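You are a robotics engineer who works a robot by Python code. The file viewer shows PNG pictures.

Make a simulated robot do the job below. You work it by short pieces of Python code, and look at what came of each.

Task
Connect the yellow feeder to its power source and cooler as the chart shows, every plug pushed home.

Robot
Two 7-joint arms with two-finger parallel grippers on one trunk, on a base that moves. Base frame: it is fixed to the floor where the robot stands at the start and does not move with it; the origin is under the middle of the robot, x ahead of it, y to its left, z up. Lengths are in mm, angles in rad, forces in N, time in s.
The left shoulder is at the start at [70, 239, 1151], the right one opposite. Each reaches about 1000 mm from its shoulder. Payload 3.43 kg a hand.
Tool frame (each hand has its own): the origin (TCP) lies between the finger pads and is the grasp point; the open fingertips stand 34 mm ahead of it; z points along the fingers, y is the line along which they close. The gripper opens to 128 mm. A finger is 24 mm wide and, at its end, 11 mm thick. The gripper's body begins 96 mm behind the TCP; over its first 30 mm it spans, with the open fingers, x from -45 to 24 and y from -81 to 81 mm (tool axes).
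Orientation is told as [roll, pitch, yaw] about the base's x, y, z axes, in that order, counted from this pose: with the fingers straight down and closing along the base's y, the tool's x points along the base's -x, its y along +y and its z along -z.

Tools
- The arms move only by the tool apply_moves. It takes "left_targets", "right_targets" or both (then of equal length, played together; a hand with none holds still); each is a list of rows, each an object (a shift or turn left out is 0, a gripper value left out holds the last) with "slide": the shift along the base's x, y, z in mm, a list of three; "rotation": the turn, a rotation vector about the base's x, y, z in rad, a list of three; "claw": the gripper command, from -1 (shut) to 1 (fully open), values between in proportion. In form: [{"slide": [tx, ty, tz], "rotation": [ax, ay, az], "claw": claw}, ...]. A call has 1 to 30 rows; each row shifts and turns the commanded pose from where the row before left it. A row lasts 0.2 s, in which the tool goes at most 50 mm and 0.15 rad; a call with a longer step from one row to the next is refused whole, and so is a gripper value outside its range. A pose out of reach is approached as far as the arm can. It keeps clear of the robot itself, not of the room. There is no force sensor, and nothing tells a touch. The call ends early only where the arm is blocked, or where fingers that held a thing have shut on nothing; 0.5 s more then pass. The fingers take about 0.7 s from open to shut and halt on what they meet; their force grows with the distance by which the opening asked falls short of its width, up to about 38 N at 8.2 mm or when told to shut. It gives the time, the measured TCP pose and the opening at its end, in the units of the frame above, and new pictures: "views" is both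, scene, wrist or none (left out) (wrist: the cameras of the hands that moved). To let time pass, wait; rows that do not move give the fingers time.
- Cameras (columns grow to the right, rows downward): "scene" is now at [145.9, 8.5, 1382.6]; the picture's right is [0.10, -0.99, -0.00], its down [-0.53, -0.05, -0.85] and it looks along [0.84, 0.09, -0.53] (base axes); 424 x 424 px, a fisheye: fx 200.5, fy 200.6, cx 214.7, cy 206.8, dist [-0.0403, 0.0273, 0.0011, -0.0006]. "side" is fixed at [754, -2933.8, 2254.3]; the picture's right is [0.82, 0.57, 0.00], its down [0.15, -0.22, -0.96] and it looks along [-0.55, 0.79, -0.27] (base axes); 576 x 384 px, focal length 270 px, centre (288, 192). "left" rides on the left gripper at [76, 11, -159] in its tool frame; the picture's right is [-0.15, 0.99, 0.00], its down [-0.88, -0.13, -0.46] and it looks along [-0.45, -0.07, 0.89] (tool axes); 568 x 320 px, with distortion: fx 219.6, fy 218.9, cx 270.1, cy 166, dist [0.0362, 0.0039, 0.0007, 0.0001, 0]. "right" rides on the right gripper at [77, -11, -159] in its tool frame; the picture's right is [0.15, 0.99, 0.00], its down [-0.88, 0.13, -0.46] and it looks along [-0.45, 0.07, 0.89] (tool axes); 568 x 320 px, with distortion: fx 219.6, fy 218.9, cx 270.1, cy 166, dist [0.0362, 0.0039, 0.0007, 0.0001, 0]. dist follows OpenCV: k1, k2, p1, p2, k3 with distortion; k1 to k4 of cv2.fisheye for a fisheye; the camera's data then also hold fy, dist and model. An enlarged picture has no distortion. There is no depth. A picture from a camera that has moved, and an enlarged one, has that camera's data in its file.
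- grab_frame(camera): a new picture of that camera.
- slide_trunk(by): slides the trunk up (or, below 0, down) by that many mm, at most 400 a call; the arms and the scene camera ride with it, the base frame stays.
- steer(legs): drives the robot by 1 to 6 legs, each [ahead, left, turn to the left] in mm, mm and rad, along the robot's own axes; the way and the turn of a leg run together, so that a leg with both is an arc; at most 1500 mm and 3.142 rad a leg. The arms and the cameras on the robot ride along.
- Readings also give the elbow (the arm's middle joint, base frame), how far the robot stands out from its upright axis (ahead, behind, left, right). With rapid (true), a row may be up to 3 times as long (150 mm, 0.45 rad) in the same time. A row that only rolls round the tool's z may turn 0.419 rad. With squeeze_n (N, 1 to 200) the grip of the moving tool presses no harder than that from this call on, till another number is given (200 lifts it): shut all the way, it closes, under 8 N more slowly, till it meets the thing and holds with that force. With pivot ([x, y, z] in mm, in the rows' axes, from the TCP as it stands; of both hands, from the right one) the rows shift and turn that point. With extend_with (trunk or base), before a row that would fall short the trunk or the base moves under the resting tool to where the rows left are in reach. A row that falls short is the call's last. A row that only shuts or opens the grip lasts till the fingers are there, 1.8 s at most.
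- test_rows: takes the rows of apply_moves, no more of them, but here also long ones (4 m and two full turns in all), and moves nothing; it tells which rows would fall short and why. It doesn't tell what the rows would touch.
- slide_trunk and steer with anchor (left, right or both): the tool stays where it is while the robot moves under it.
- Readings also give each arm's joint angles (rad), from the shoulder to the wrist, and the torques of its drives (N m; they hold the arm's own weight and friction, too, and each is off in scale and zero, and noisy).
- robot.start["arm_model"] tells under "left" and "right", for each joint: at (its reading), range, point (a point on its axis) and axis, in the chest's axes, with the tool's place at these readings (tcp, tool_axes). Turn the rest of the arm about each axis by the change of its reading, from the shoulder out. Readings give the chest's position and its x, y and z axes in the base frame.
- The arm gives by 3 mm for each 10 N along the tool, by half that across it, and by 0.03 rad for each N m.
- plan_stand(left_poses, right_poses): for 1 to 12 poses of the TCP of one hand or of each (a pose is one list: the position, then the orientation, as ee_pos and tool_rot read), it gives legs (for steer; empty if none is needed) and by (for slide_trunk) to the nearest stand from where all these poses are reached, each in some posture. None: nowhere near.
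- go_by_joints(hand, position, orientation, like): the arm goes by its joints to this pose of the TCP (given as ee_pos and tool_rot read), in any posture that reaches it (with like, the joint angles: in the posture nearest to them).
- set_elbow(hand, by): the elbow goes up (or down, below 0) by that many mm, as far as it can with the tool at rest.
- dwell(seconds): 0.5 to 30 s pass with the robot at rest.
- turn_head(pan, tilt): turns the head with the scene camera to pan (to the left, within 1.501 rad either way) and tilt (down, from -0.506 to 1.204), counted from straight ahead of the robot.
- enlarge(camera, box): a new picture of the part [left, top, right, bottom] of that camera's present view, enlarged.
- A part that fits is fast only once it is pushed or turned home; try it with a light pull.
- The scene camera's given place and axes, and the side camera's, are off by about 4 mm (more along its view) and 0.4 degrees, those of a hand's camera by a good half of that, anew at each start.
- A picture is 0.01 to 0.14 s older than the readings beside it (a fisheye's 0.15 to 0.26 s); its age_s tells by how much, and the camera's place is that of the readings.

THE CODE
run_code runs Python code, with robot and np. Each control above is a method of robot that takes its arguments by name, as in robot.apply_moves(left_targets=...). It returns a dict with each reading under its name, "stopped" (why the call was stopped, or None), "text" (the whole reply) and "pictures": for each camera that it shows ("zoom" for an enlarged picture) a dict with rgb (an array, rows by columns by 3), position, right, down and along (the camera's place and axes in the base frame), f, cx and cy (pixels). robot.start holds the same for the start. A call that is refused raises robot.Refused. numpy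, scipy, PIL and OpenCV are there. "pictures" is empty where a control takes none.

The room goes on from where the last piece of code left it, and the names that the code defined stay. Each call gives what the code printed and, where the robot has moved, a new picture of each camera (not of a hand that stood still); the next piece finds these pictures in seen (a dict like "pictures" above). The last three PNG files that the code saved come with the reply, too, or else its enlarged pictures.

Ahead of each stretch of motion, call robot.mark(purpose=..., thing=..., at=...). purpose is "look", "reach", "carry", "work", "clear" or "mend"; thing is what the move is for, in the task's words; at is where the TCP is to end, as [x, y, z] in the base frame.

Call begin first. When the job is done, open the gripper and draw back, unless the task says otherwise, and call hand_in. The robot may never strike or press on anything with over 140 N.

Request:
begin()

```text
The code runs in /workdir/runs/start0.
t: 0.0
left_ee_pos: [709.3, 238.9, 1326.6]
left_tool_rot: [0.0, 0.001, 0.0]
left_grip_width: 128.1
left_joint angles: [2.248, 0.209, -2.007, 0.522, -1.0, 2.005, -2.847]
left_joint torques: [26.03, 1.07, 5.92, -3.6, -0.11, 0.18, 0.0]
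left_elbow: [409.4, 298.9, 1407.3]
right_ee_pos: [462.1, -244.4, 1268.2]
right_tool_rot: [0.0, 0.0, 0.0]
right_grip_width: 127.8
right_joint angles: [2.182, 0.771, -1.382, 1.826, -0.941, 2.009, -1.899]
right_joint torques: [18.76, -8.09, 7.1, -6.81, 0.02, -0.17, 0.33]
right_elbow: [332.5, -515.8, 1349.1]
trunk travel left (down, up): [-632.0, 308.0]
robot x, y, heading: [-1.3, -0.2, -0.001]
stands out: [762.0, 299.0, 378.0, 593.0]
chest position: [5.5, 0.5, 1150.7]
chest axes: [[1.0, 0.0, -0.0042], [0.0, 1.0, 0.0006], [0.0042, -0.0006, 1.0]]
head pan, tilt: [0.103, 0.559]
at 0 s; pictures: scene, right, left, side
```

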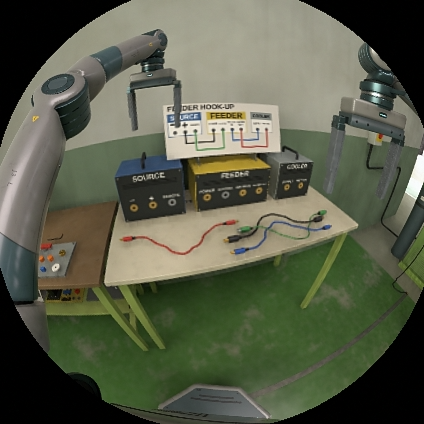

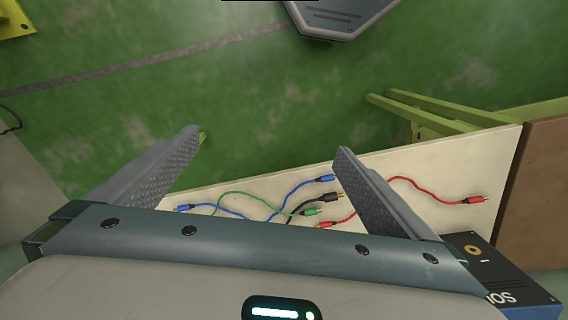

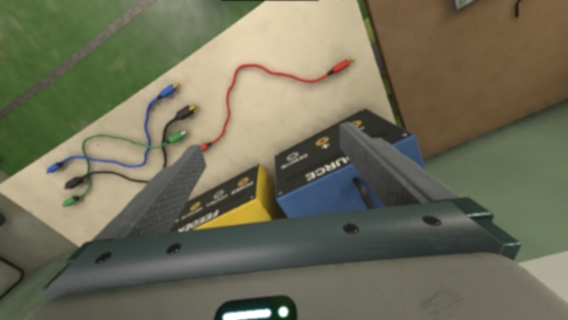

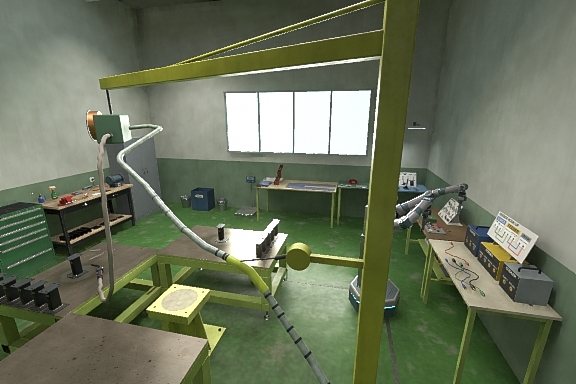

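```python
from PIL import Image
print(robot.start.keys())
print(robot.start['arm_model'])
def save(p,name): Image.fromarray(p['rgb']).save(name)
z1=robot.enlarge(camera='scene',box=[160,90,290,170])
print(z1['text']); print({k:v for k,v in z1['pictures']['zoom'].items() if k!='rgb'}, z1['pictures']['zoom']['rgb'].shape)
z2=robot.enlarge(camera='scene',box=[110,145,320,230])
z3=robot.enlarge(camera='scene',box=[210,195,345,275])
```

```text
dict_keys(['stopped', 'text', 't', 'left_ee_pos', 'left_tool_rot', 'left_grip_width', 'left_joint angles', 'left_joint torques', 'left_elbow', 'right_ee_pos', 'right_tool_rot', 'right_grip_width', 'right_joint angles', 'right_joint torques', 'right_elbow', 'trunk travel left (down, up)', 'robot x, y, heading', 'stands out', 'chest position', 'chest axes', 'head pan, tilt', 'pictures', 'arm_model'])
{'left': {'at': [2.24746, 0.20909, -2.00765, 0.52203, -1.0006, 2.00591, -2.84698], 'range': [[-1.15192, 2.96706], [-0.40143, 2.56563], [-2.56563, 2.56563], [0.03491, 2.51327], [-2.86234, 2.86234], [-2.00713, 2.00713], [-3.00197, 3.00197]], 'point': [[65.2, 164.0, 0.5], [65.2, 240.1, 0.5], [162.9, 266.8, 79.6], [404.3, 300.3, 257.4], [498.1, 300.5, 319.6], [696.0, 240.6, 417.7], [696.4, 240.5, 362.8]], 'axis': [[0.0, -1.0, 0.0006], [-0.6295, 0.0005, 0.777], [-0.7601, -0.2079, -0.6157], [0.5021, 0.4134, -0.7596], [-0.8645, 0.2619, -0.429], [0.2892, 0.9573, 0.0016], [-0.0083, 0.0008, 1.0]], 'slides': [False, False, False, False, False, False, False], 'tcp': [697.9, 240.4, 181.8], 'tool_axes': [[-1.0, -0.0012, -0.0083], [-0.0012, 1.0, -0.0009], [0.0083, -0.0008, -1.0]]}, 'right': {'at': [2.18201, 0.77126, -1.38143, 1.82544, -0.94021, 2.0094, -1.89857], 'range': [[-1.15192, 2.96706], [-0.40143, 2.56563], [-2.56563, 2.56563], [0.03491, 2.51327],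 [-2.86234, 2.86234], [-2.00713, 2.00713], [-3.00197, 3.00197]], 'point': [[65.2, -162.6, 0.7], [65.2, -238.8, 0.8], [140.4, -328.3, 54.0], [330.7, -514.2, 196.2], [384.0, -438.1, 259.7], [450.0, -241.9, 357.3], [450.4, -241.9, 302.3]], 'axis': [[0.0, -1.0, 0.0006], [0.5773, -0.0005, -0.8165], [0.5855, -0.6967, 0.4144], [-0.6741, -0.1345, 0.7263], [0.2883, 0.8574, 0.4263], [-0.9467, 0.3219, -0.0072], [0.0074, -0.0006, -1.0]], 'slides': [False, False, False, False, False, False, False], 'tcp': [451.7, -242.0, 121.3], 'tool_axes': [[-1.0, 0.0, -0.0074], [0.0, 1.0, -0.0006], [0.0074, -0.0006, -1.0]]}}
2.71 times; it has an f, cx and cy of its own
{'position': array([ 145.9,    8.5, 1382.6]), 'right': array([ 0.103 , -0.9947, -0.001 ]), 'down': array([-0.5313, -0.0541, -0.8455]), 'along': array([ 0.8409,  0.0876, -0.534 ]), 'f': 542.7, 'cx': 175.1, 'cy': 455.0, 'age_s': 0.235} (424, 424, 3)
at 0 s; pictures: 002_zoom.png, 003_zoom.png, 004_zoom.png
```

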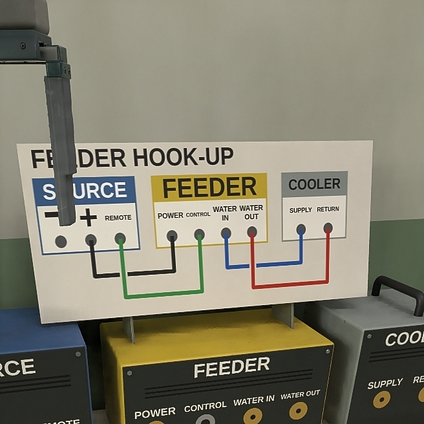

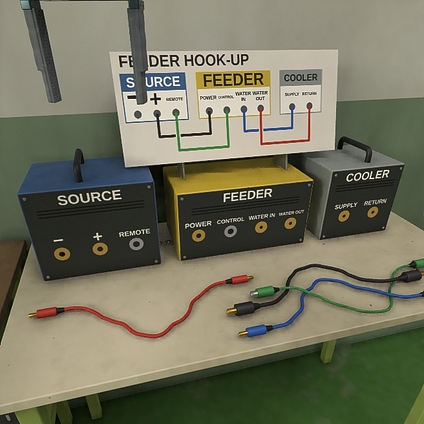

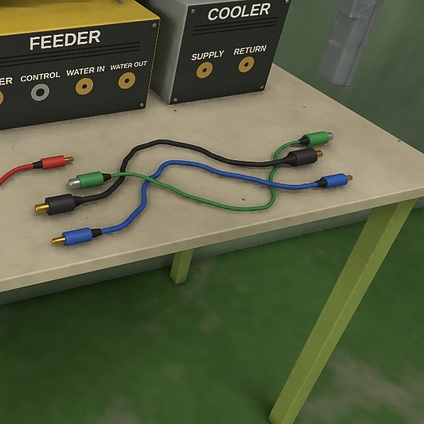

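```python
Z={}
def zoom(name,cam,box):
    r=robot.enlarge(camera=cam,box=box); p=r['pictures']['zoom']; Z[name]=p
    print(name,r['text'],p['rgb'].shape,p['f'],p['cx'],p['cy'])
    return p
def up(p,name,s=2):
    im=Image.fromarray(p['rgb']); im=im.resize((im.width*s,im.height*s),Image.LANCZOS); im.save(name)
zoom('src','scene',[115,160,190,235]); up(Z['src'],'a.png')
zoom('fed','scene',[192,150,272,220]); up(Z['fed'],'b.png')
zoom('col','scene',[262,145,322,205]); up(Z['col'],'c.png')
for k,v in robot.start['pictures'].items(): print(k,{a:b for a,b in v.items() if a!='rgb'})
```

```text
src 4.84 times; it has an f, cx and cy of its own (424, 424, 3) 970.8 544.4 263.5
fed 5.02 times; it has an f, cx and cy of its own (424, 424, 3) 1007.0 117.7 329.3
col 5.51 times; it has an f, cx and cy of its own (424, 424, 3) 1104.8 -266.0 415.5
scene {'position': array([ 145.9,    8.5, 1382.6]), 'right': array([ 0.103 , -0.9947, -0.001 ]), 'down': array([-0.5313, -0.0541, -0.8455]), 'along': array([ 0.8409,  0.0876, -0.534 ]), 'f': 200.5, 'cx': 214.7, 'cy': 206.8, 'fy': 200.6, 'dist': array([-0.0403,  0.0273,  0.0011, -0.0006]), 'model': 'fisheye', 'age_s': 0.235}
right {'position': array([ 386.3, -255.2, 1427.4]), 'right': array([-0.1468,  0.9891,  0.0029]), 'down': array([0.8813, 0.1295, 0.4546]), 'along': array([ 0.4493,  0.0693, -0.8907]), 'f': 219.6, 'cx': 270.1, 'cy': 166.0, 'fy': 218.9, 'dist': array([0.0362, 0.0039, 0.0007, 0.0001, 0.    ]), 'model': 'radial', 'age_s': 0.056}
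left {'position': array([ 631.5,  249.4, 1486.4]), 'right': array([1.453e-01, 9.894e-01, 8.000e-04]), 'down': array([ 0.8811, -0.1298,  0.4548]), 'along': array([ 0.4501, -0.0654, -0.8906]), 'f': 219.6, 'cx': 270.1, 'cy': 166.0, 'fy': 218.9, 'dist': array([0.0362, 0.0039, 0.0007, 0.0001, 0.    ]), 'model': 'radial', 'age_s': 0.04}
side {'position': array([  754. , -2933.8,  2254.3]), 'right': array([0.8233, 0.5676, 0.    ]), 'down': array([ 0.1519, -0.2203, -0.9635]), 'along': array([-0.5469,  0.7933, -0.2675]), 'f': 269.7, 'cx': 288.0, 'cy': 192.0, 'age_s': 0.061}
at 0 s; pictures: a.png, b.png, c.png
```

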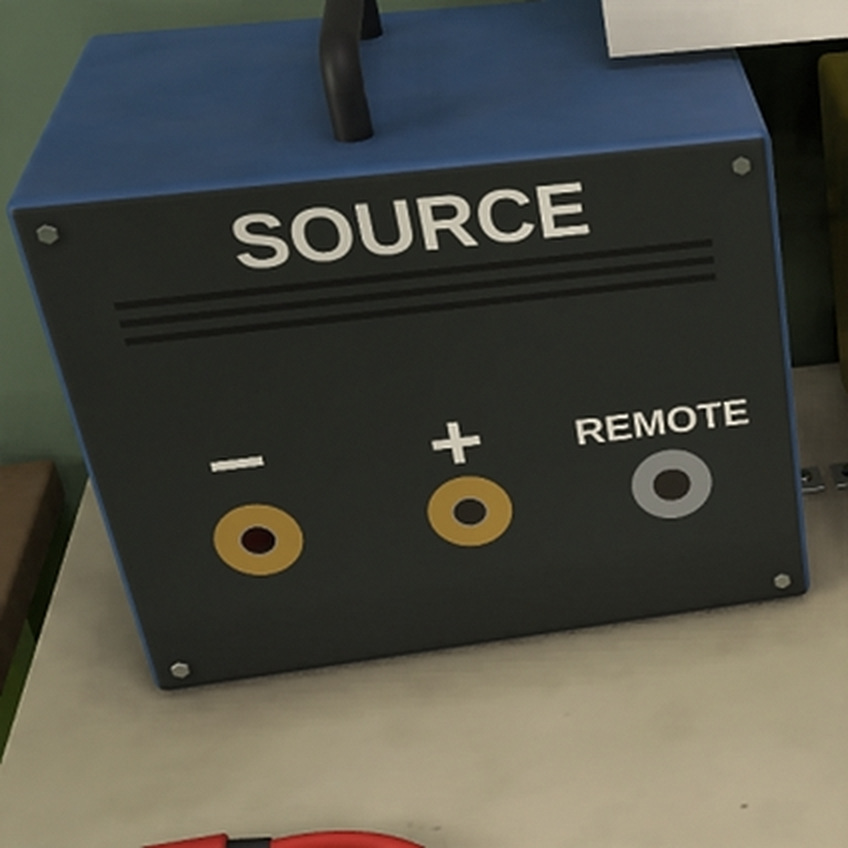

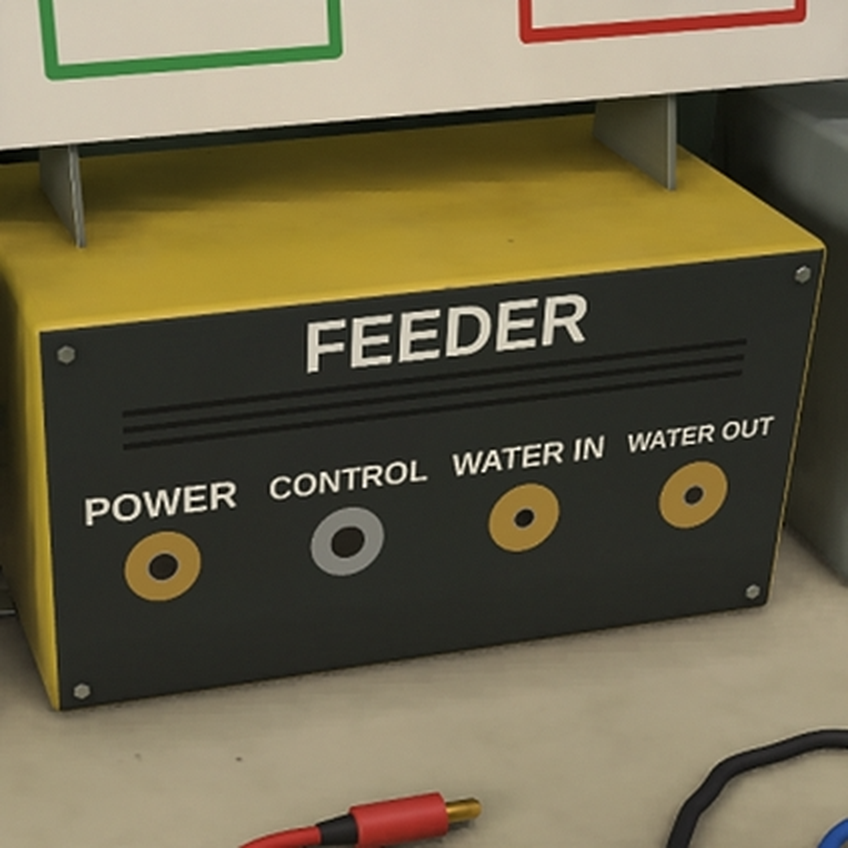

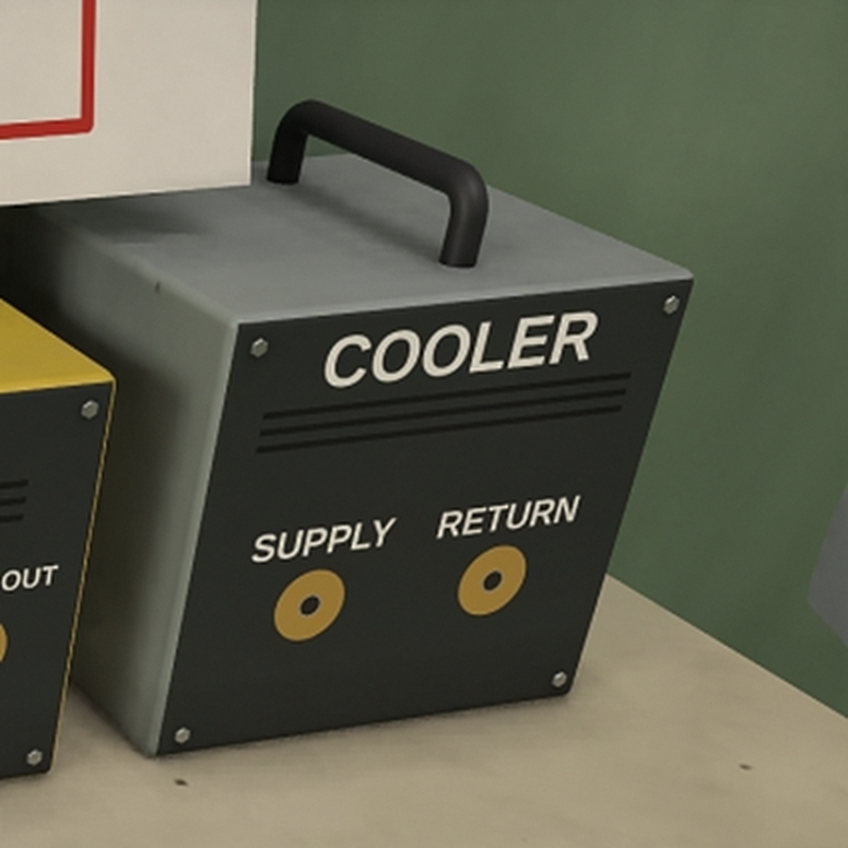

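```python
zoom('pl1','scene',[215,210,265,260]); up(Z['pl1'],'a.png')
zoom('pl2','scene',[295,197,340,242]); up(Z['pl2'],'b.png')
zoom('pl3','scene',[110,218,150,258]); up(Z['pl3'],'c.png')
```

```text
pl1 7.89 times; it has an f, cx and cy of its own (424, 424, 3) 1581.7 1.9 -21.4
pl2 6.68 times; it has an f, cx and cy of its own (424, 424, 3) 1339.9 -571.3 110.7
pl3 7.89 times; it has an f, cx and cy of its own (424, 424, 3) 1581.7 950.7 -65.3
at 0 s; pictures: a.png, b.png, c.png
```

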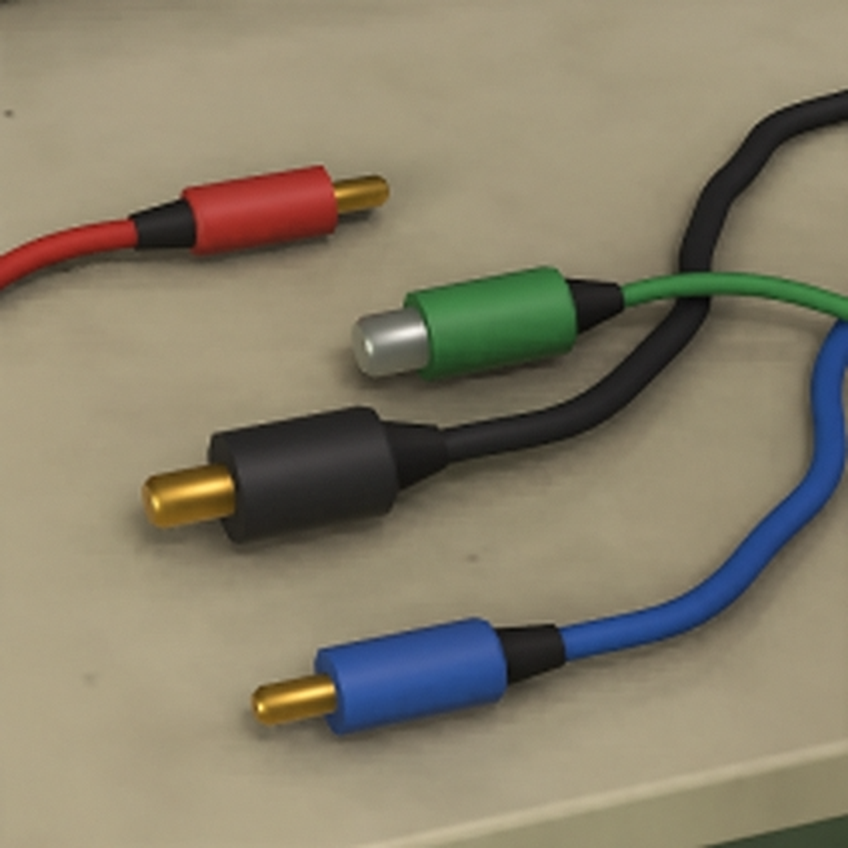

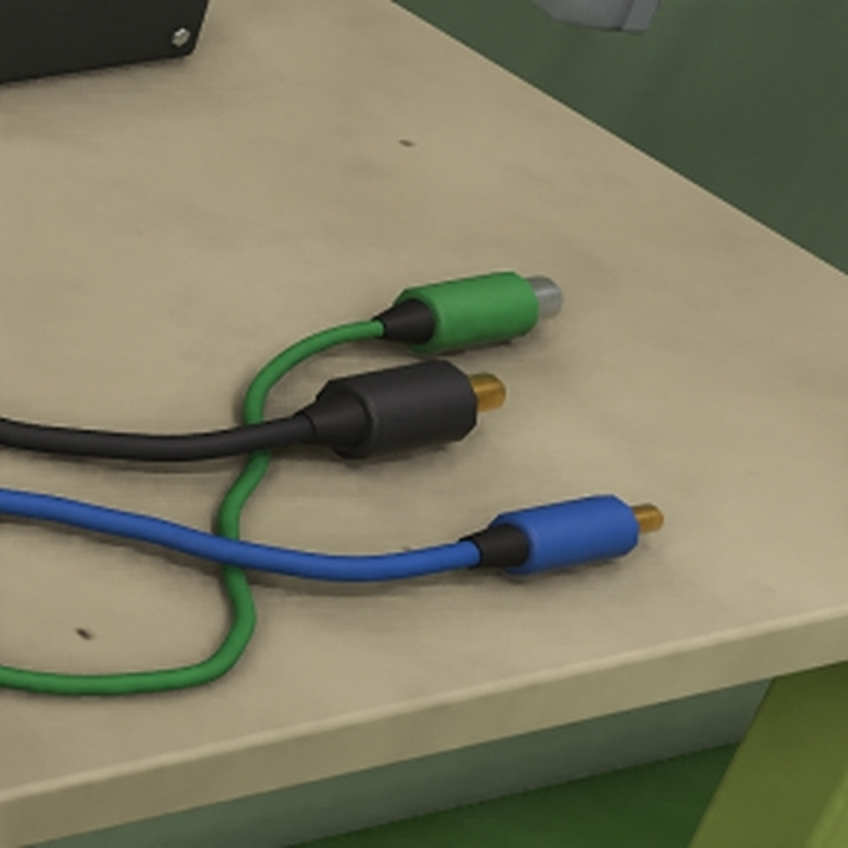

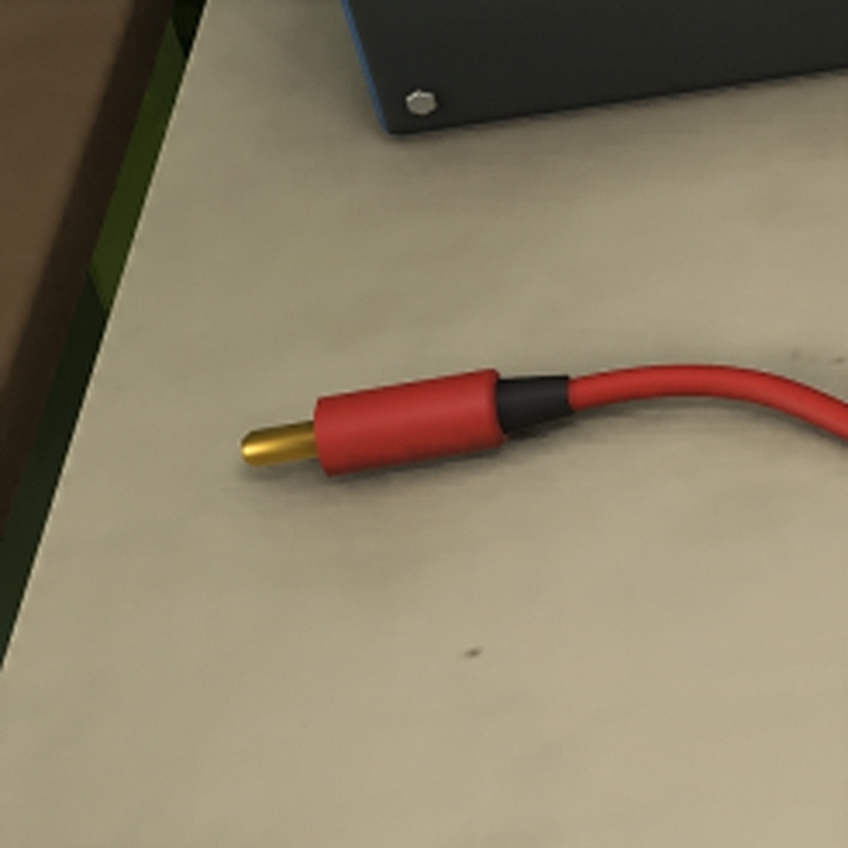

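```python
zoom('L1','left',[130,70,230,160]); up(Z['L1'],'a.png')
zoom('L2','left',[265,45,385,175]); up(Z['L2'],'b.png')
zoom('L3','left',[30,130,130,220]); up(Z['L3'],'c.png')
```

```text
L1 3.56 times; it has an f, cx and cy of its own (319, 568, 3) 782.3 600.7 340.5
L2 2.47 times; it has an f, cx and cy of its own (319, 568, 3) 542.5 149.8 296.7
L3 3.60 times; it has an f, cx and cy of its own (319, 568, 3) 789.5 944.7 127.9
at 0 s; pictures: a.png, b.png, c.png
```

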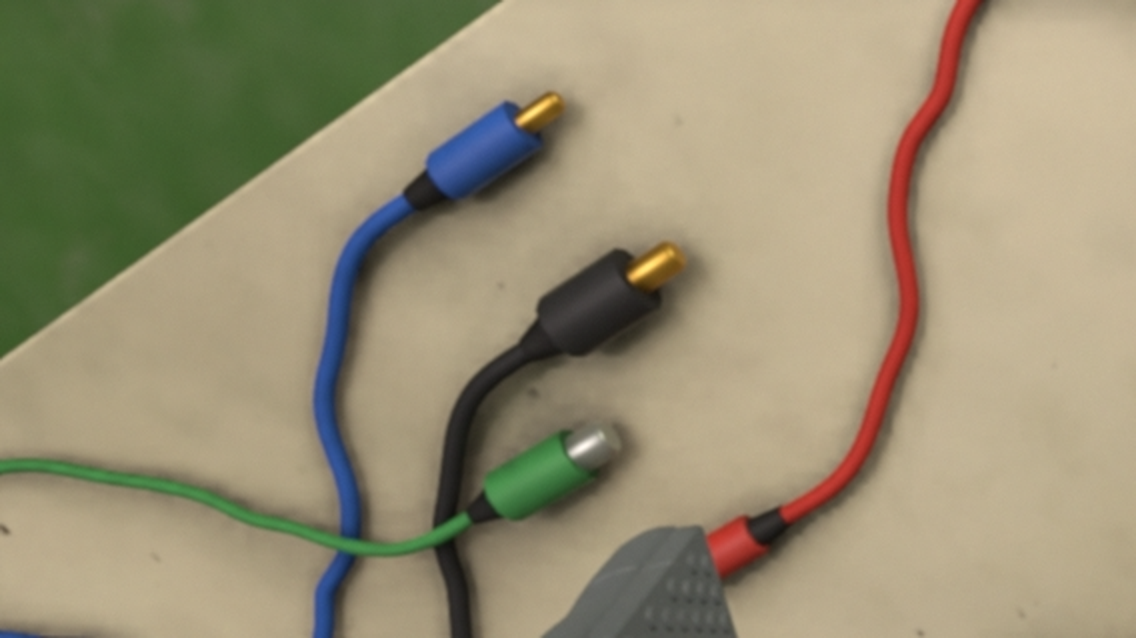

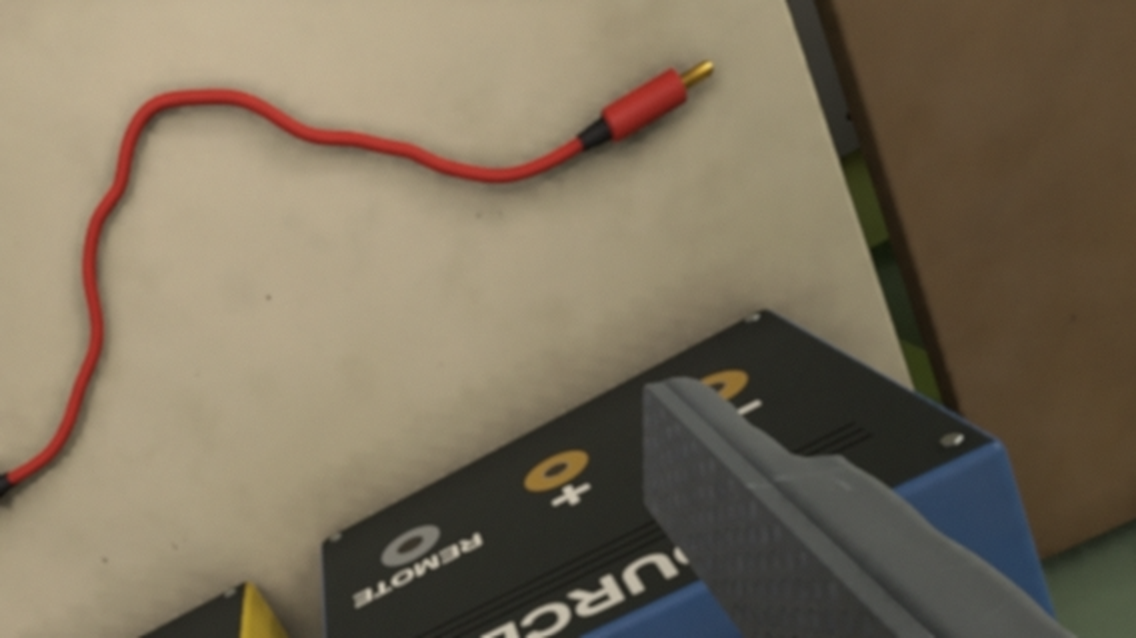

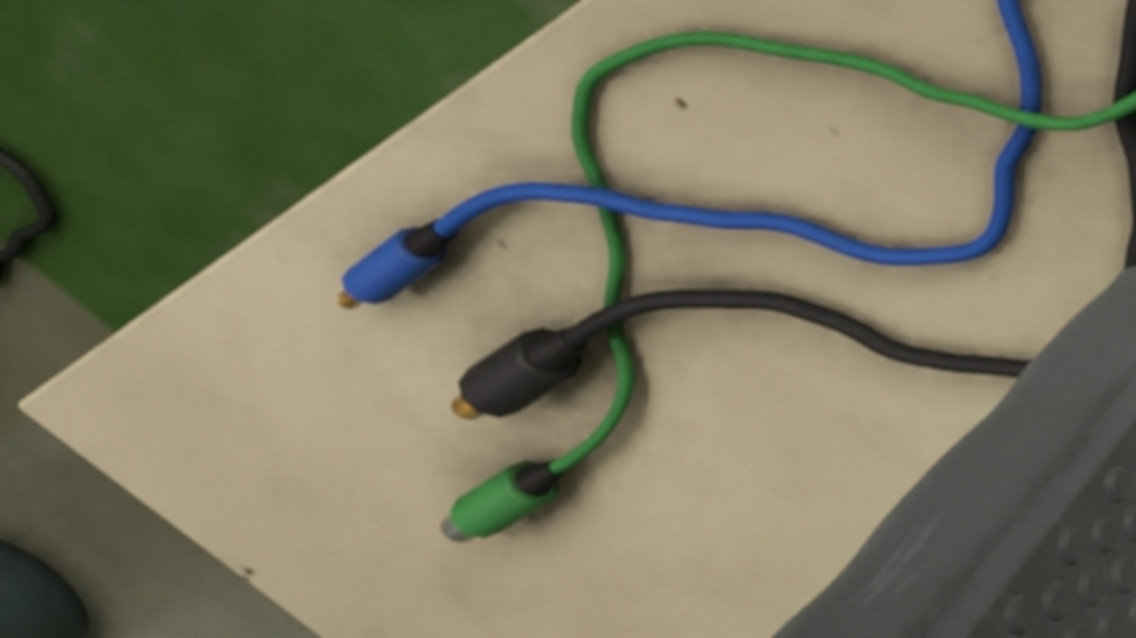

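```python
zoom('R1','right',[270,160,370,235]); up(Z['R1'],'a.png')
zoom('S1','side',[420,200,570,330]); up(Z['S1'],'b.png')
zoom('L4','left',[170,155,290,235]); up(Z['L4'],'c.png')
```

```text
R1 4.26 times; it has an f, cx and cy of its own (319, 568, 3) 934.5 73.2 25.6
S1 2.95 times; it has an f, cx and cy of its own (384, 576, 3) 796.7 -274.7 -23.6
L4 3.99 times; it has an f, cx and cy of its own (319, 568, 3) 877.3 442.7 43.9
at 0 s; pictures: a.png, b.png, c.png
```

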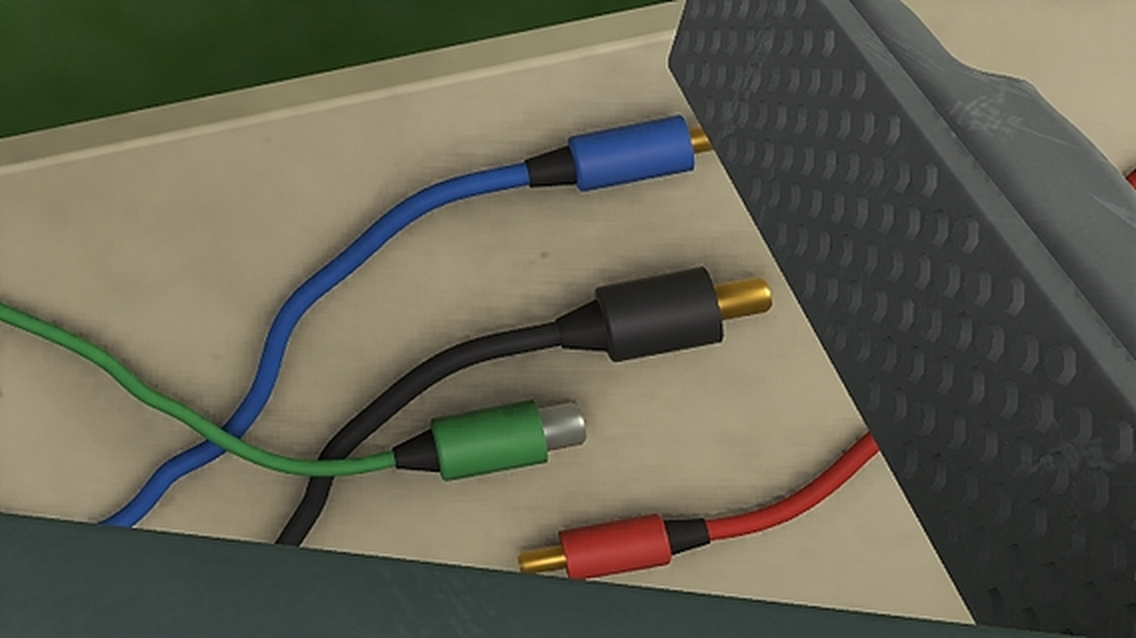

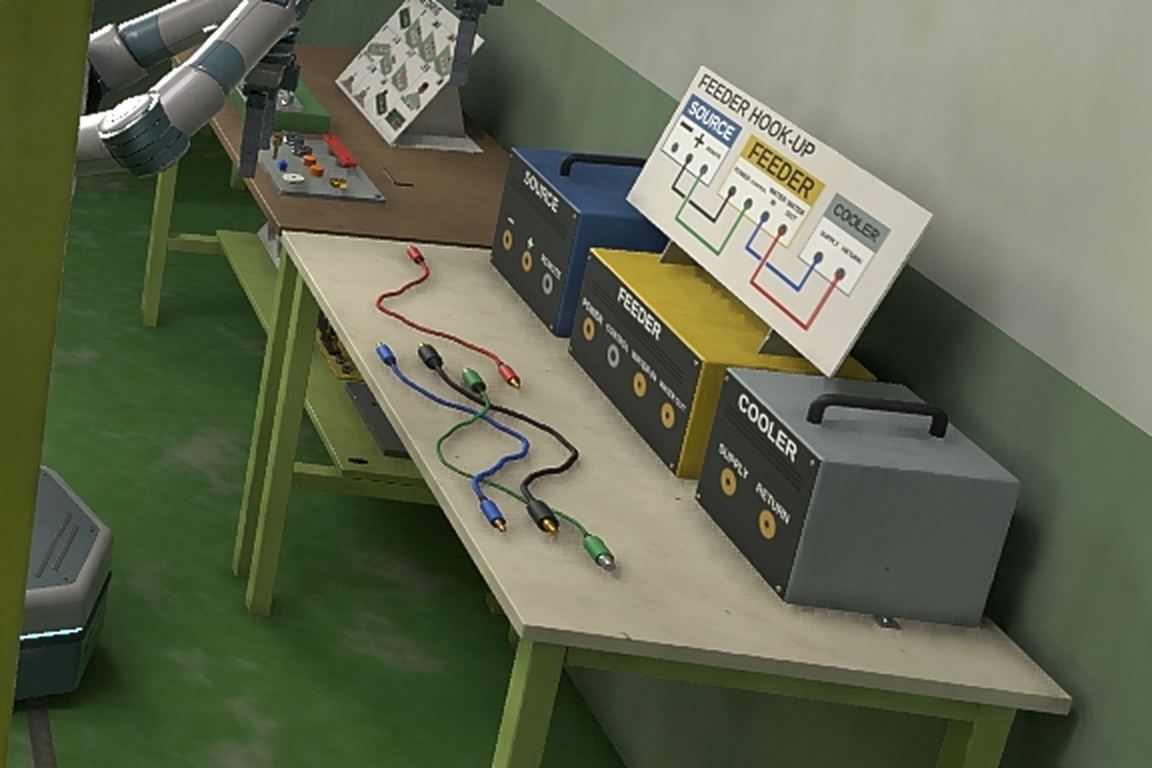

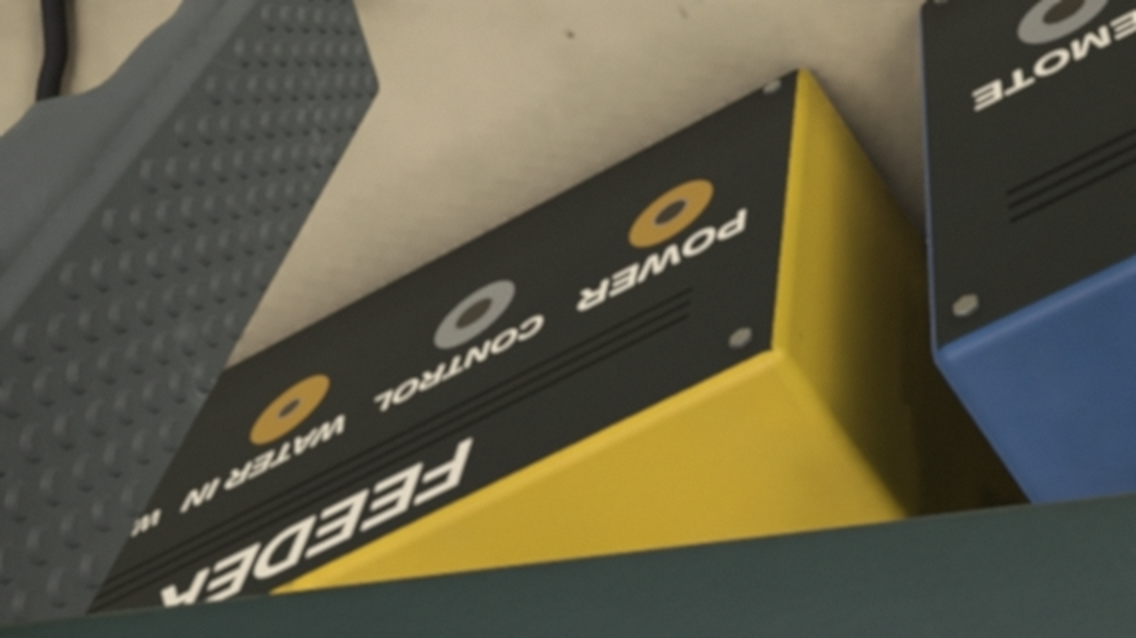

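```python
import cv2
from scipy.spatial.transform import Rotation as Rot
from scipy.optimize import least_squares
np.set_printoptions(precision=3,suppress=True,linewidth=150)
def ray(p,u,v):
    x=(u-p['cx'])/p['f']; y=(v-p['cy'])/p.get('fy',p['f'])
    if 'dist' in p:
        K=np.array([[p['f'],0,p['cx']],[0,p['fy'],p['cy']],[0,0,1]])
        pt=np.array([[[u,v]]],float)
        if p['model']=='fisheye': x,y=cv2.fisheye.undistortPoints(pt,K,np.array(p['dist'],float))[0,0]
        else: x,y=cv2.undistortPoints(pt,K,np.array(p['dist'],float))[0,0]
    d=p['along']+x*p['right']+y*p['down']
    return np.array(p['position'],float),d/np.linalg.norm(d)
def proj(p,X):
    X=np.atleast_2d(X)-p['position']
    c=np.stack([X@p['right'],X@p['down'],X@p['along']],1)
    if 'dist' in p:
        K=np.array([[p['f'],0,p['cx']],[0,p['fy'],p['cy']],[0,0,1]])
        if p['model']=='fisheye': return cv2.fisheye.projectPoints(c[None],np.zeros(3),np.zeros(3),K,np.array(p['dist'],float))[0][0]
        return cv2.projectPoints(c,np.zeros(3),np.zeros(3),K,np.array(p['dist'],float))[0][:,0]
    return np.stack([p['cx']+p['f']*c[:,0]/c[:,2],p['cy']+p['f']*c[:,1]/c[:,2]],1)
def tri(obs,s=2):
    A=np.zeros((3,3));b=np.zeros(3);rs=[]
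    for n,u,v in obs:
        o,d=ray(Z[n],u/s,v/s); rs.append((o,d)); w=0.15 if n.startswith('S') else 1
        M=(np.eye(3)-np.outer(d,d))*w;A+=M;b+=M@o
    X=np.linalg.solve(A,b)
    return X,[round(float(np.linalg.norm(np.cross(X-o,d))),1) for o,d in rs]
def onz(p,u,v,z):
    o,d=ray(p,u,v); return o+d*(z-o[2])/d[2]
O0={
'minus':[('src',258,540),('S1',507,240)],
'plus':[('src',470,511),('L2',556,471),('S1',527,261)],
'remote':[('src',672,484),('L2',411,547),('S1',547,284)],
'power':[('fed',163,566),('L4',670,214),('S1',588,329)],
'control':[('fed',347,541),('L4',474,314),('S1',613,356)],
'win':[('fed',524,517),('L4',290,410),('S1',640,385)],
'wout':[('fed',693,495),('S1',668,415)],
'supply':[('col',309,605),('S1',728,482)],
'return':[('col',492,580),('S1',767,524)],
'src_bl':[('src',180,670),('L2',752,317)],
'src_br':[('src',782,581),('L2',335,537)],
'src_tl':[('src',47,234),('L2',951,439)],
'src_tr':[('src',741,165),('L4',965,305)],
'fed_bl':[('fed',82,691),('L4',771,87)],
'fed_tl':[('fed',66,354),('L4',740,337)],
'spot1':[('pl1',472,558),('L1',501,286),('R1',544,256)],
'spot2':[('pl2',84,633),('L3',681,102)],
'spot3':[('pl2',406,143),('L3',248,571)],
'spot4':[('fed',239,759),('L4',570,35)],
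'spot5':[('src',744,805),('L2',268,297)],
'blueL_neck':[('pl1',564,643),('L1',410,200),('R1',528,174)],
'greenL_neck':[('pl1',623,296),('L1',472,516),('R1',395,460)],
'redR_neck':[('pl1',133,232),('L1',783,517),('R1',709,530)],
'redL_neck':[('pl3',571,394),('L2',583,141)],
'blueR_neck':[('pl2',474,551),('L3',440,230)],
'greenR_neck':[('pl2',380,327),('L3',555,469)],
}
P0={}
for k,o in O0.items():
    X,r=tri(o);P0[k]=X;print(k,X.round(1),r)
```

```text
minus [828.2 449.8 920.9] [1.9, 12.4]
plus [860.9 361.8 922.2] [3.5, 3.0, 13.5]
remote [894.8 278.1 921.8] [3.8, 3.3, 12.1]
power [954.9 123.9 922.2] [4.6, 3.9, 11.6]
control [987.9  40.2 922.2] [4.7, 3.9, 11.5]
win [1022.   -43.7  921.8] [4.8, 3.9, 11.5]
wout [1052.8 -124.6  919.6] [2.1, 13.9]
supply [1116.9 -287.2  919.1] [1.9, 12.4]
return [1153.4 -380.3  919.1] [1.9, 12.9]
src_bl [809.  488.8 858.8] [2.4, 2.4]
src_br [910.8 234.6 858. ] [3.7, 3.7]
src_tl [ 810.   489.1 1071.2] [1.9, 1.9]
src_tr [ 910.6  234.2 1071.9] [3.3, 3.3]
fed_bl [940.2 161.3 857.3] [3.9, 3.9]
fed_tl [ 939.5  161.3 1031.5] [3.5, 3.5]
spot1 [737.1 -50.6 844.6] [6.3, 3.7, 5.5]
spot2 [ 803.3 -300.6  844.7] [4.3, 4.3]
spot3 [ 911.4 -408.8  982.5] [27.6, 27.6]
spot4 [912.   83.1 843.3] [4.0, 4.0]
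spot5 [759.3 215.5 846.4] [3.6, 3.6]
blueL_neck [697.8 -69.1 856.1] [5.4, 3.3, 4.9]
greenL_neck [826.5 -90.3 859.6] [5.8, 3.1, 5.5]
redR_neck [846.7  40.6 855.5] [6.6, 3.9, 5.0]
redL_neck [701.2 395.3 855.8] [1.8, 1.8]
blueR_neck [ 841.5 -425.   856.4] [4.6, 4.6]
greenR_neck [ 968.4 -443.1  855. ] [4.6, 4.6]
at 0 s; pictures: none, as the robot has not moved
```

```python
names=['minus','plus','remote','power','control','win','wout','supply','return']
S=np.array([P0[k] for k in names]); c=S.mean(0); u,s_,vt=np.linalg.svd(S-c); dirl=vt[0]*np.sign(vt[0][1])
HD=float(np.arctan2(-dirl[0],dirl[1])); print(HD)
RT=Rot.from_euler('z',HD).as_matrix()   # table frame (d,l,z) -> base
def T2B(x): return np.asarray(x,float)@RT.T
def B2T(x): return np.asarray(x,float)@RT
for k in P0: print(k,B2T(P0[k]).round(1))
def rect(p,o,ex,ey,w,h,res):
    gx,gy=np.meshgrid((np.arange(w)+.5)*res,(np.arange(h)+.5)*res)
    X=o+gx.reshape(-1,1)*ex+gy.reshape(-1,1)*ey
    uv=proj(p,X).astype(np.float32)-0.5
    uv[((X-p['position'])@p['along'])<1]=-99
    return cv2.remap(p['rgb'],uv[:,0].reshape(h,w),uv[:,1].reshape(h,w),cv2.INTER_CUBIC)
def topmap(ps,name,z=850,l0=300,l1=-1000,d0=1000,d1=520,res=1.0):
    w=int((l0-l1)/res);h=int((d0-d1)/res); out=np.zeros((h,w,3),np.uint8)
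    for p in ps:
        im=rect(p,T2B([d0,l0,z]),T2B([0,-1,0]),T2B([-1,0,0]),w,h,res); m=cv2.erode((im.sum(2)>0).astype(np.uint8),np.ones((7,7)))>0; out[m]=im[m]
    for l in range(int(l1//100*100),int(l0)+1,100):
        x=int((l0-l)/res); cv2.line(out,(x,0),(x,h),(255,255,255),1); cv2.putText(out,str(l),(x+2,12),0,0.4,(255,255,0),1)
    for d in range(int(d1//100*100),int(d0)+1,100):
        y=int((d0-d)/res); cv2.line(out,(0,y),(w,y),(255,255,255),1); cv2.putText(out,str(d),(2,y-2),0,0.4,(255,255,0),1)
    Image.fromarray(out).save(name); return out
a=zoom('m0','scene',[95,150,365,300]); b=zoom('m1','scene',[105,190,240,290]); c=zoom('m2','scene',[215,185,345,275])
topmap([a,b,c],'a.png');
```

```text
0.37433859199228403
minus [935.4 115.8 920.9]
plus [933.5  22.  922.2]
remote [934.5 -68.3 921.8]
power [ 934.  -233.9  922.2]
control [ 934.2 -323.8  922.2]
win [ 935.2 -414.4  921.8]
wout [ 934.3 -500.9  919.6]
supply [ 934.5 -675.7  919.1]
return [ 934.4 -775.7  919.1]
src_bl [931.7 159.2 858.8]
src_br [ 933.5 -114.7  858. ]
src_tl [ 932.7  159.1 1071.2]
src_tr [ 933.2 -115.  1071.9]
fed_bl [ 934.1 -193.7  857.3]
fed_tl [ 933.4 -193.4 1031.5]
spot1 [ 667.6 -316.6  844.6]
spot2 [ 637.8 -573.6  844.7]
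spot3 [ 698.8 -713.8  982.5]
spot4 [ 879.2 -256.1  843.3]
spot5 [785.5 -77.  846.4]
blueL_neck [ 624.2 -319.4  856.1]
greenL_neck [ 736.2 -386.3  859.6]
redR_neck [ 802.9 -271.8  855.5]
redL_neck [797.1 111.5 855.8]
blueR_neck [ 627.8 -703.2  856.4]
greenR_neck [ 739.3 -766.5  855. ]
m0 1.16 times; it has an f, cx and cy of its own (424, 424, 3) 232.9 177.1 178.9
m1 2.64 times; it has an f, cx and cy of its own (424, 424, 3) 529.4 351.8 103.5
m2 2.60 times; it has an f, cx and cy of its own (424, 424, 3) 521.3 -0.9 134.7
at 0 s; pictures: a.png
```

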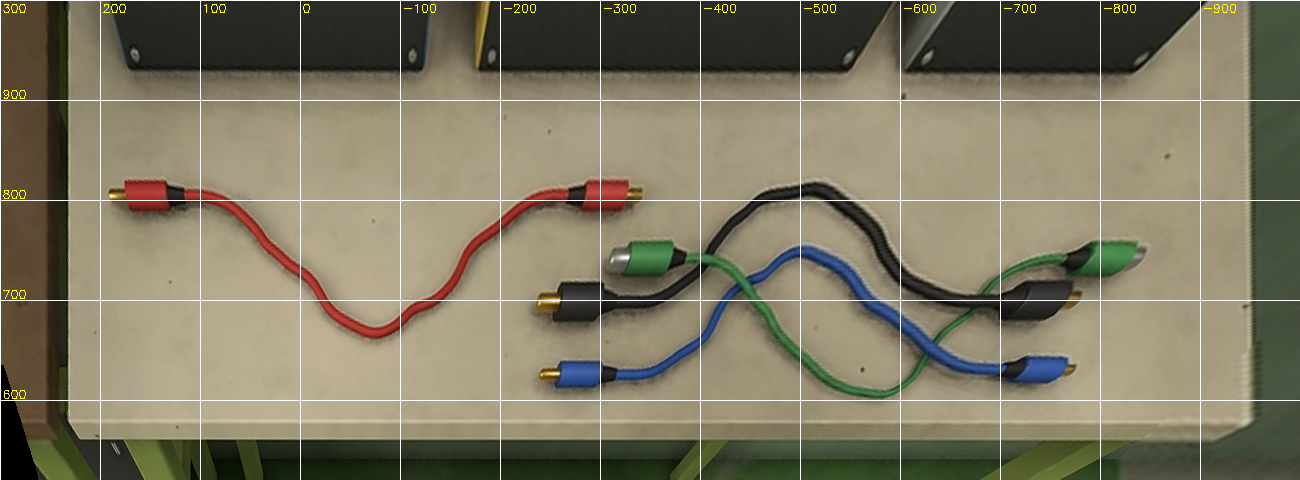

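```python
from scipy.ndimage import map_coordinates, gaussian_filter
import os,glob
LM={k:B2T(P0[k]) for k in names}
LM.update({'s1':np.array([667.6,-316.6,845.]),'s2':np.array([637.8,-573.6,845.]),'s4':np.array([879.2,-256.1,845.]),'s5':np.array([785.5,-77,845.]),
 's3':B2T(onz(Z['pl2'],203,71.5,845)),'s6':B2T(onz(Z['pl3'],236,326.5,845)),'s7':B2T(onz(Z['col'],90.5,391,845))})
OBS=[]   # dict(cam,pos,R,name,xy,tag)
def camR(p):
    M=np.stack([p['right'],p['down'],p['along']],1); u,_,vt=np.linalg.svd(M); return u@vt
CAL={c:np.zeros(6) for c in ['scene','left','right','side']}
def fix(p,cam):
    q=dict(p); R=camR(p); c=CAL[cam]
    q['raw']=(np.array(p['position'],float),R); q['cam']=cam
    q['position']=np.array(p['position'],float)+R@c[:3]; R2=R@Rot.from_rotvec(c[3:]).as_matrix()
    q['right'],q['down'],q['along']=R2.T
    return q
def refix(q):
    p=dict(q); p['position']=q['raw'][0]; p['right'],p['down'],p['along']=q['raw'][1].T; return fix(p,q['cam'])
def frame(cam): return fix(robot.grab_frame(camera=cam)['pictures'][cam],cam)
def zoom_at(cam,Xt,fr=None,mag=6,size=None):
    fr=fr or frame(cam); X=T2B(Xt); H,W=fr['rgb'].shape[:2]
    v=X-fr['position']
    if v@fr['along']<0.3*np.linalg.norm(v): return None
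    u_,v_=proj(fr,X)[0]
    if not(4<u_<W-4 and 4<v_<H-4): return None
    hh=H/mag/2
    if size: hh=max(hh,size/2*fr['f']/np.linalg.norm(v))
    box=[max(0,u_-hh),max(0,v_-hh),min(W,u_+hh),min(H,v_+hh)]
    return fix(robot.enlarge(camera=cam,box=[int(round(b)) for b in box])['pictures']['zoom'],cam)
def circ_fit(pts,r0=None,tol=0.35,it=300):
    rng=np.random.default_rng(0);best=None
    def f(P):
        A=np.c_[2*P,np.ones(len(P))];s=np.linalg.lstsq(A,(P**2).sum(1),rcond=None)[0];return s[:2],np.sqrt(max(1e-9,s[2]+s[0]**2+s[1]**2))
    for _ in range(it):
        c,r=f(pts[rng.choice(len(pts),3,replace=False)])
        if r0 and abs(r-r0)>1.2: continue
        m=abs(np.linalg.norm(pts-c,axis=1)-r)<tol
        if best is None or m.sum()>best.sum(): best=m
    if best is None: return None
    for _ in range(3):
        c,r=f(pts[best]);best=abs(np.linalg.norm(pts-c,axis=1)-r)<tol
    return c,r,best
RR=18.0
def find_ring(p,Xt,search=16,r0=None):
    r0=r0 or RR
    res=0.2;half=r0+search+4;n=int(2*half/res)
    ex,ey=T2B([0,-1,0]),np.array([0,0,-1.]);o=T2B(Xt)-half*ex-half*ey
    im=rect(p,o,ex,ey,n,n,res);g=gaussian_filter(im[...,:2].astype(np.float32).mean(2),1.5)
    k=int((r0+3)/res);yy,xx=np.mgrid[-k:k+1,-k:k+1];rr=np.hypot(xx,yy)*res
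    a=((rr>r0-6)&(rr<r0-.5)).astype(np.float32);b=((rr>r0+.5)&(rr<r0+3)).astype(np.float32)
    sc=cv2.matchTemplate(np.minimum(g,np.percentile(g,92)).astype(np.float32),a/a.sum()-b/b.sum(),cv2.TM_CCORR)
    iy,ix=np.unravel_index(sc.argmax(),sc.shape);c=(np.array([ix,iy])+k+.5)*res
    pts=[];rs=np.arange(r0-3,r0+3,0.05)
    for t in np.linspace(0,2*np.pi,120,endpoint=False):
        e=np.array([np.cos(t),np.sin(t)]);Q=(c+rs[:,None]*e)/res-.5
        pr=map_coordinates(g,[Q[:,1],Q[:,0]],order=1);dd=-np.gradient(gaussian_filter(pr,4))
        i=dd.argmax();w=np.clip(dd-0.5*dd[i],0,None);w[abs(np.arange(len(w))-i)>25]=0
        if pr[:10].mean()-pr[-10:].mean()>15 and w.sum()>0: pts.append(c+e*(w@rs)/w.sum())
    if len(pts)<25: return None
    pts=np.array(pts);f=circ_fit(pts,r0)
    if f is None: return None
    c,r,m=f
    vis=im.copy();cv2.circle(vis,tuple(int(x) for x in c/res),int(r/res),(0,255,0),1);cv2.circle(vis,tuple(int(x) for x in c/res),2,(0,255,0),-1)
    return o+c[0]*ex+c[1]*ey,r,int(m.sum()),vis
def find_spot(p,Xt,half=16):
    res=0.2;n=int(2*half/res);ex,ey=T2B([0,-1,0]),T2B([-1,0,0]);o=T2B(Xt)-half*ex-half*ey
    im=rect(p,o,ex,ey,n,n,res);g=im.astype(np.float32).mean(2)
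    bg=np.median(g)
    if (abs(g-bg)>0.22*bg).mean()>0.04 or bg<90: return None
    dd=gaussian_filter(g,20)-gaussian_filter(g,4);iy,ix=np.unravel_index(dd.argmax(),dd.shape)
    if dd.max()<5: return None
    yy,xx=np.mgrid[:n,:n];w=np.clip(dd-0.4*dd.max(),0,None)*(np.hypot(xx-ix,yy-iy)<25)
    c=(np.array([(w*xx).sum(),(w*yy).sum()])/w.sum()+.5)*res
    vis=im.copy();cv2.circle(vis,tuple(int(x) for x in c/res),20,(0,255,0),1)
    return o+c[0]*ex+c[1]*ey,float(dd.max()),120,vis
def addobs(p,name,X,tag):
    v=X-p['position'];xy=np.array([v@p['right'],v@p['down']])/(v@p['along'])
    OBS.append(dict(cam=p['cam'],pos=p['raw'][0],R=p['raw'][1],name=name,xy=xy,tag=tag))
def sheet(vs,name,sz=130,cols=9):
    if not vs: return
    rows=(len(vs)+cols-1)//cols;out=np.zeros((rows*sz,min(cols,len(vs))*sz,3),np.uint8)
    for i,(t,v) in enumerate(vs):
        v=cv2.resize(v,(sz,sz),interpolation=cv2.INTER_AREA);cv2.putText(v,t,(2,11),0,0.4,(255,255,0),1)
        out[i//cols*sz:(i//cols+1)*sz,i%cols*sz:(i%cols+1)*sz]=v
    Image.fromarray(out).save(name)
def survey(cams,tag,keys=None,minin=70,search=16,half=16,quiet=False):
    vs=[]
    for cam in cams:
        fr=frame(cam)
        for k in (keys or LM):
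            ring=k in names
            if cam=='side' and not ring: continue
            p=zoom_at(cam,LM[k],fr,size=70 if ring else 40)
            if p is None: continue
            f=find_ring(p,LM[k],search+(8 if cam=='side' else 0)) if ring else find_spot(p,LM[k],half)
            if f is None or f[2]<minin: continue
            addobs(p,k,f[0],tag);vs.append((cam[:2]+' '+k,f[3]))
            if not quiet: print(cam,k,(B2T(f[0])-LM[k]).round(1),round(f[1],2),f[2])
    return vs
vs=survey(['scene','left','right'],'t0'); sheet(vs,'a.png')
```

```text
scene minus [ 0.  -0.4 -2.2] 18.21 120
scene plus [ 0.   2.8 -2.6] 18.16 120
scene remote [ 0.   2.9 -2.9] 18.16 120
scene power [ 0.   3.  -3.6] 18.16 120
scene control [ 0.   2.7 -3.9] 18.17 120
scene win [ 0.   2.5 -4.5] 18.18 120
scene wout [ 0.  -0.6 -1.8] 18.16 120
scene supply [ 0.  -1.1 -2. ] 18.19 120
scene return [ 0.  -1.2 -2.3] 18.14 120
scene s1 [15.1 13.2  0. ] 18.77 120
scene s2 [-3.1  6.5  0. ] 69.86 120
scene s4 [-4.4  4.9  0. ] 31.95 120
scene s5 [-0.6  3.2  0. ] 35.02 120
scene s3 [-0.8  0.5  0. ] 42.0 120
scene s6 [-0.1 -0.2  0. ] 31.93 120
scene s7 [0.1 0.2 0. ] 64.39 120
left plus [ 0. -3. -0.] 18.44 120
left remote [ 0.  -3.4 -0.4] 18.48 120
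left power [ 0.  -2.8  2.1] 18.42 120
left control [ 0.  -2.6  2.8] 18.37 120
left win [ 0.  -3.1  1.9] 18.44 120
left s2 [ 0.2 -5.9  0. ] 54.61 120
left s4 [ 0.1 -3.5  0. ] 29.24 120
left s5 [ 1.1 -3.7  0. ] 30.16 120
left s3 [  8.4 -15.6   0. ] 11.98 120
left s6 [-1.1 -6.5  0. ] 27.55 120
right minus [  0.  -13.8   6.1] 17.98 120
right s1 [ 4.8 -2.8  0. ] 13.65 120
right s6 [ 8.5 -8.1  0. ] 30.05 120
at 0 s; pictures: a.png
```

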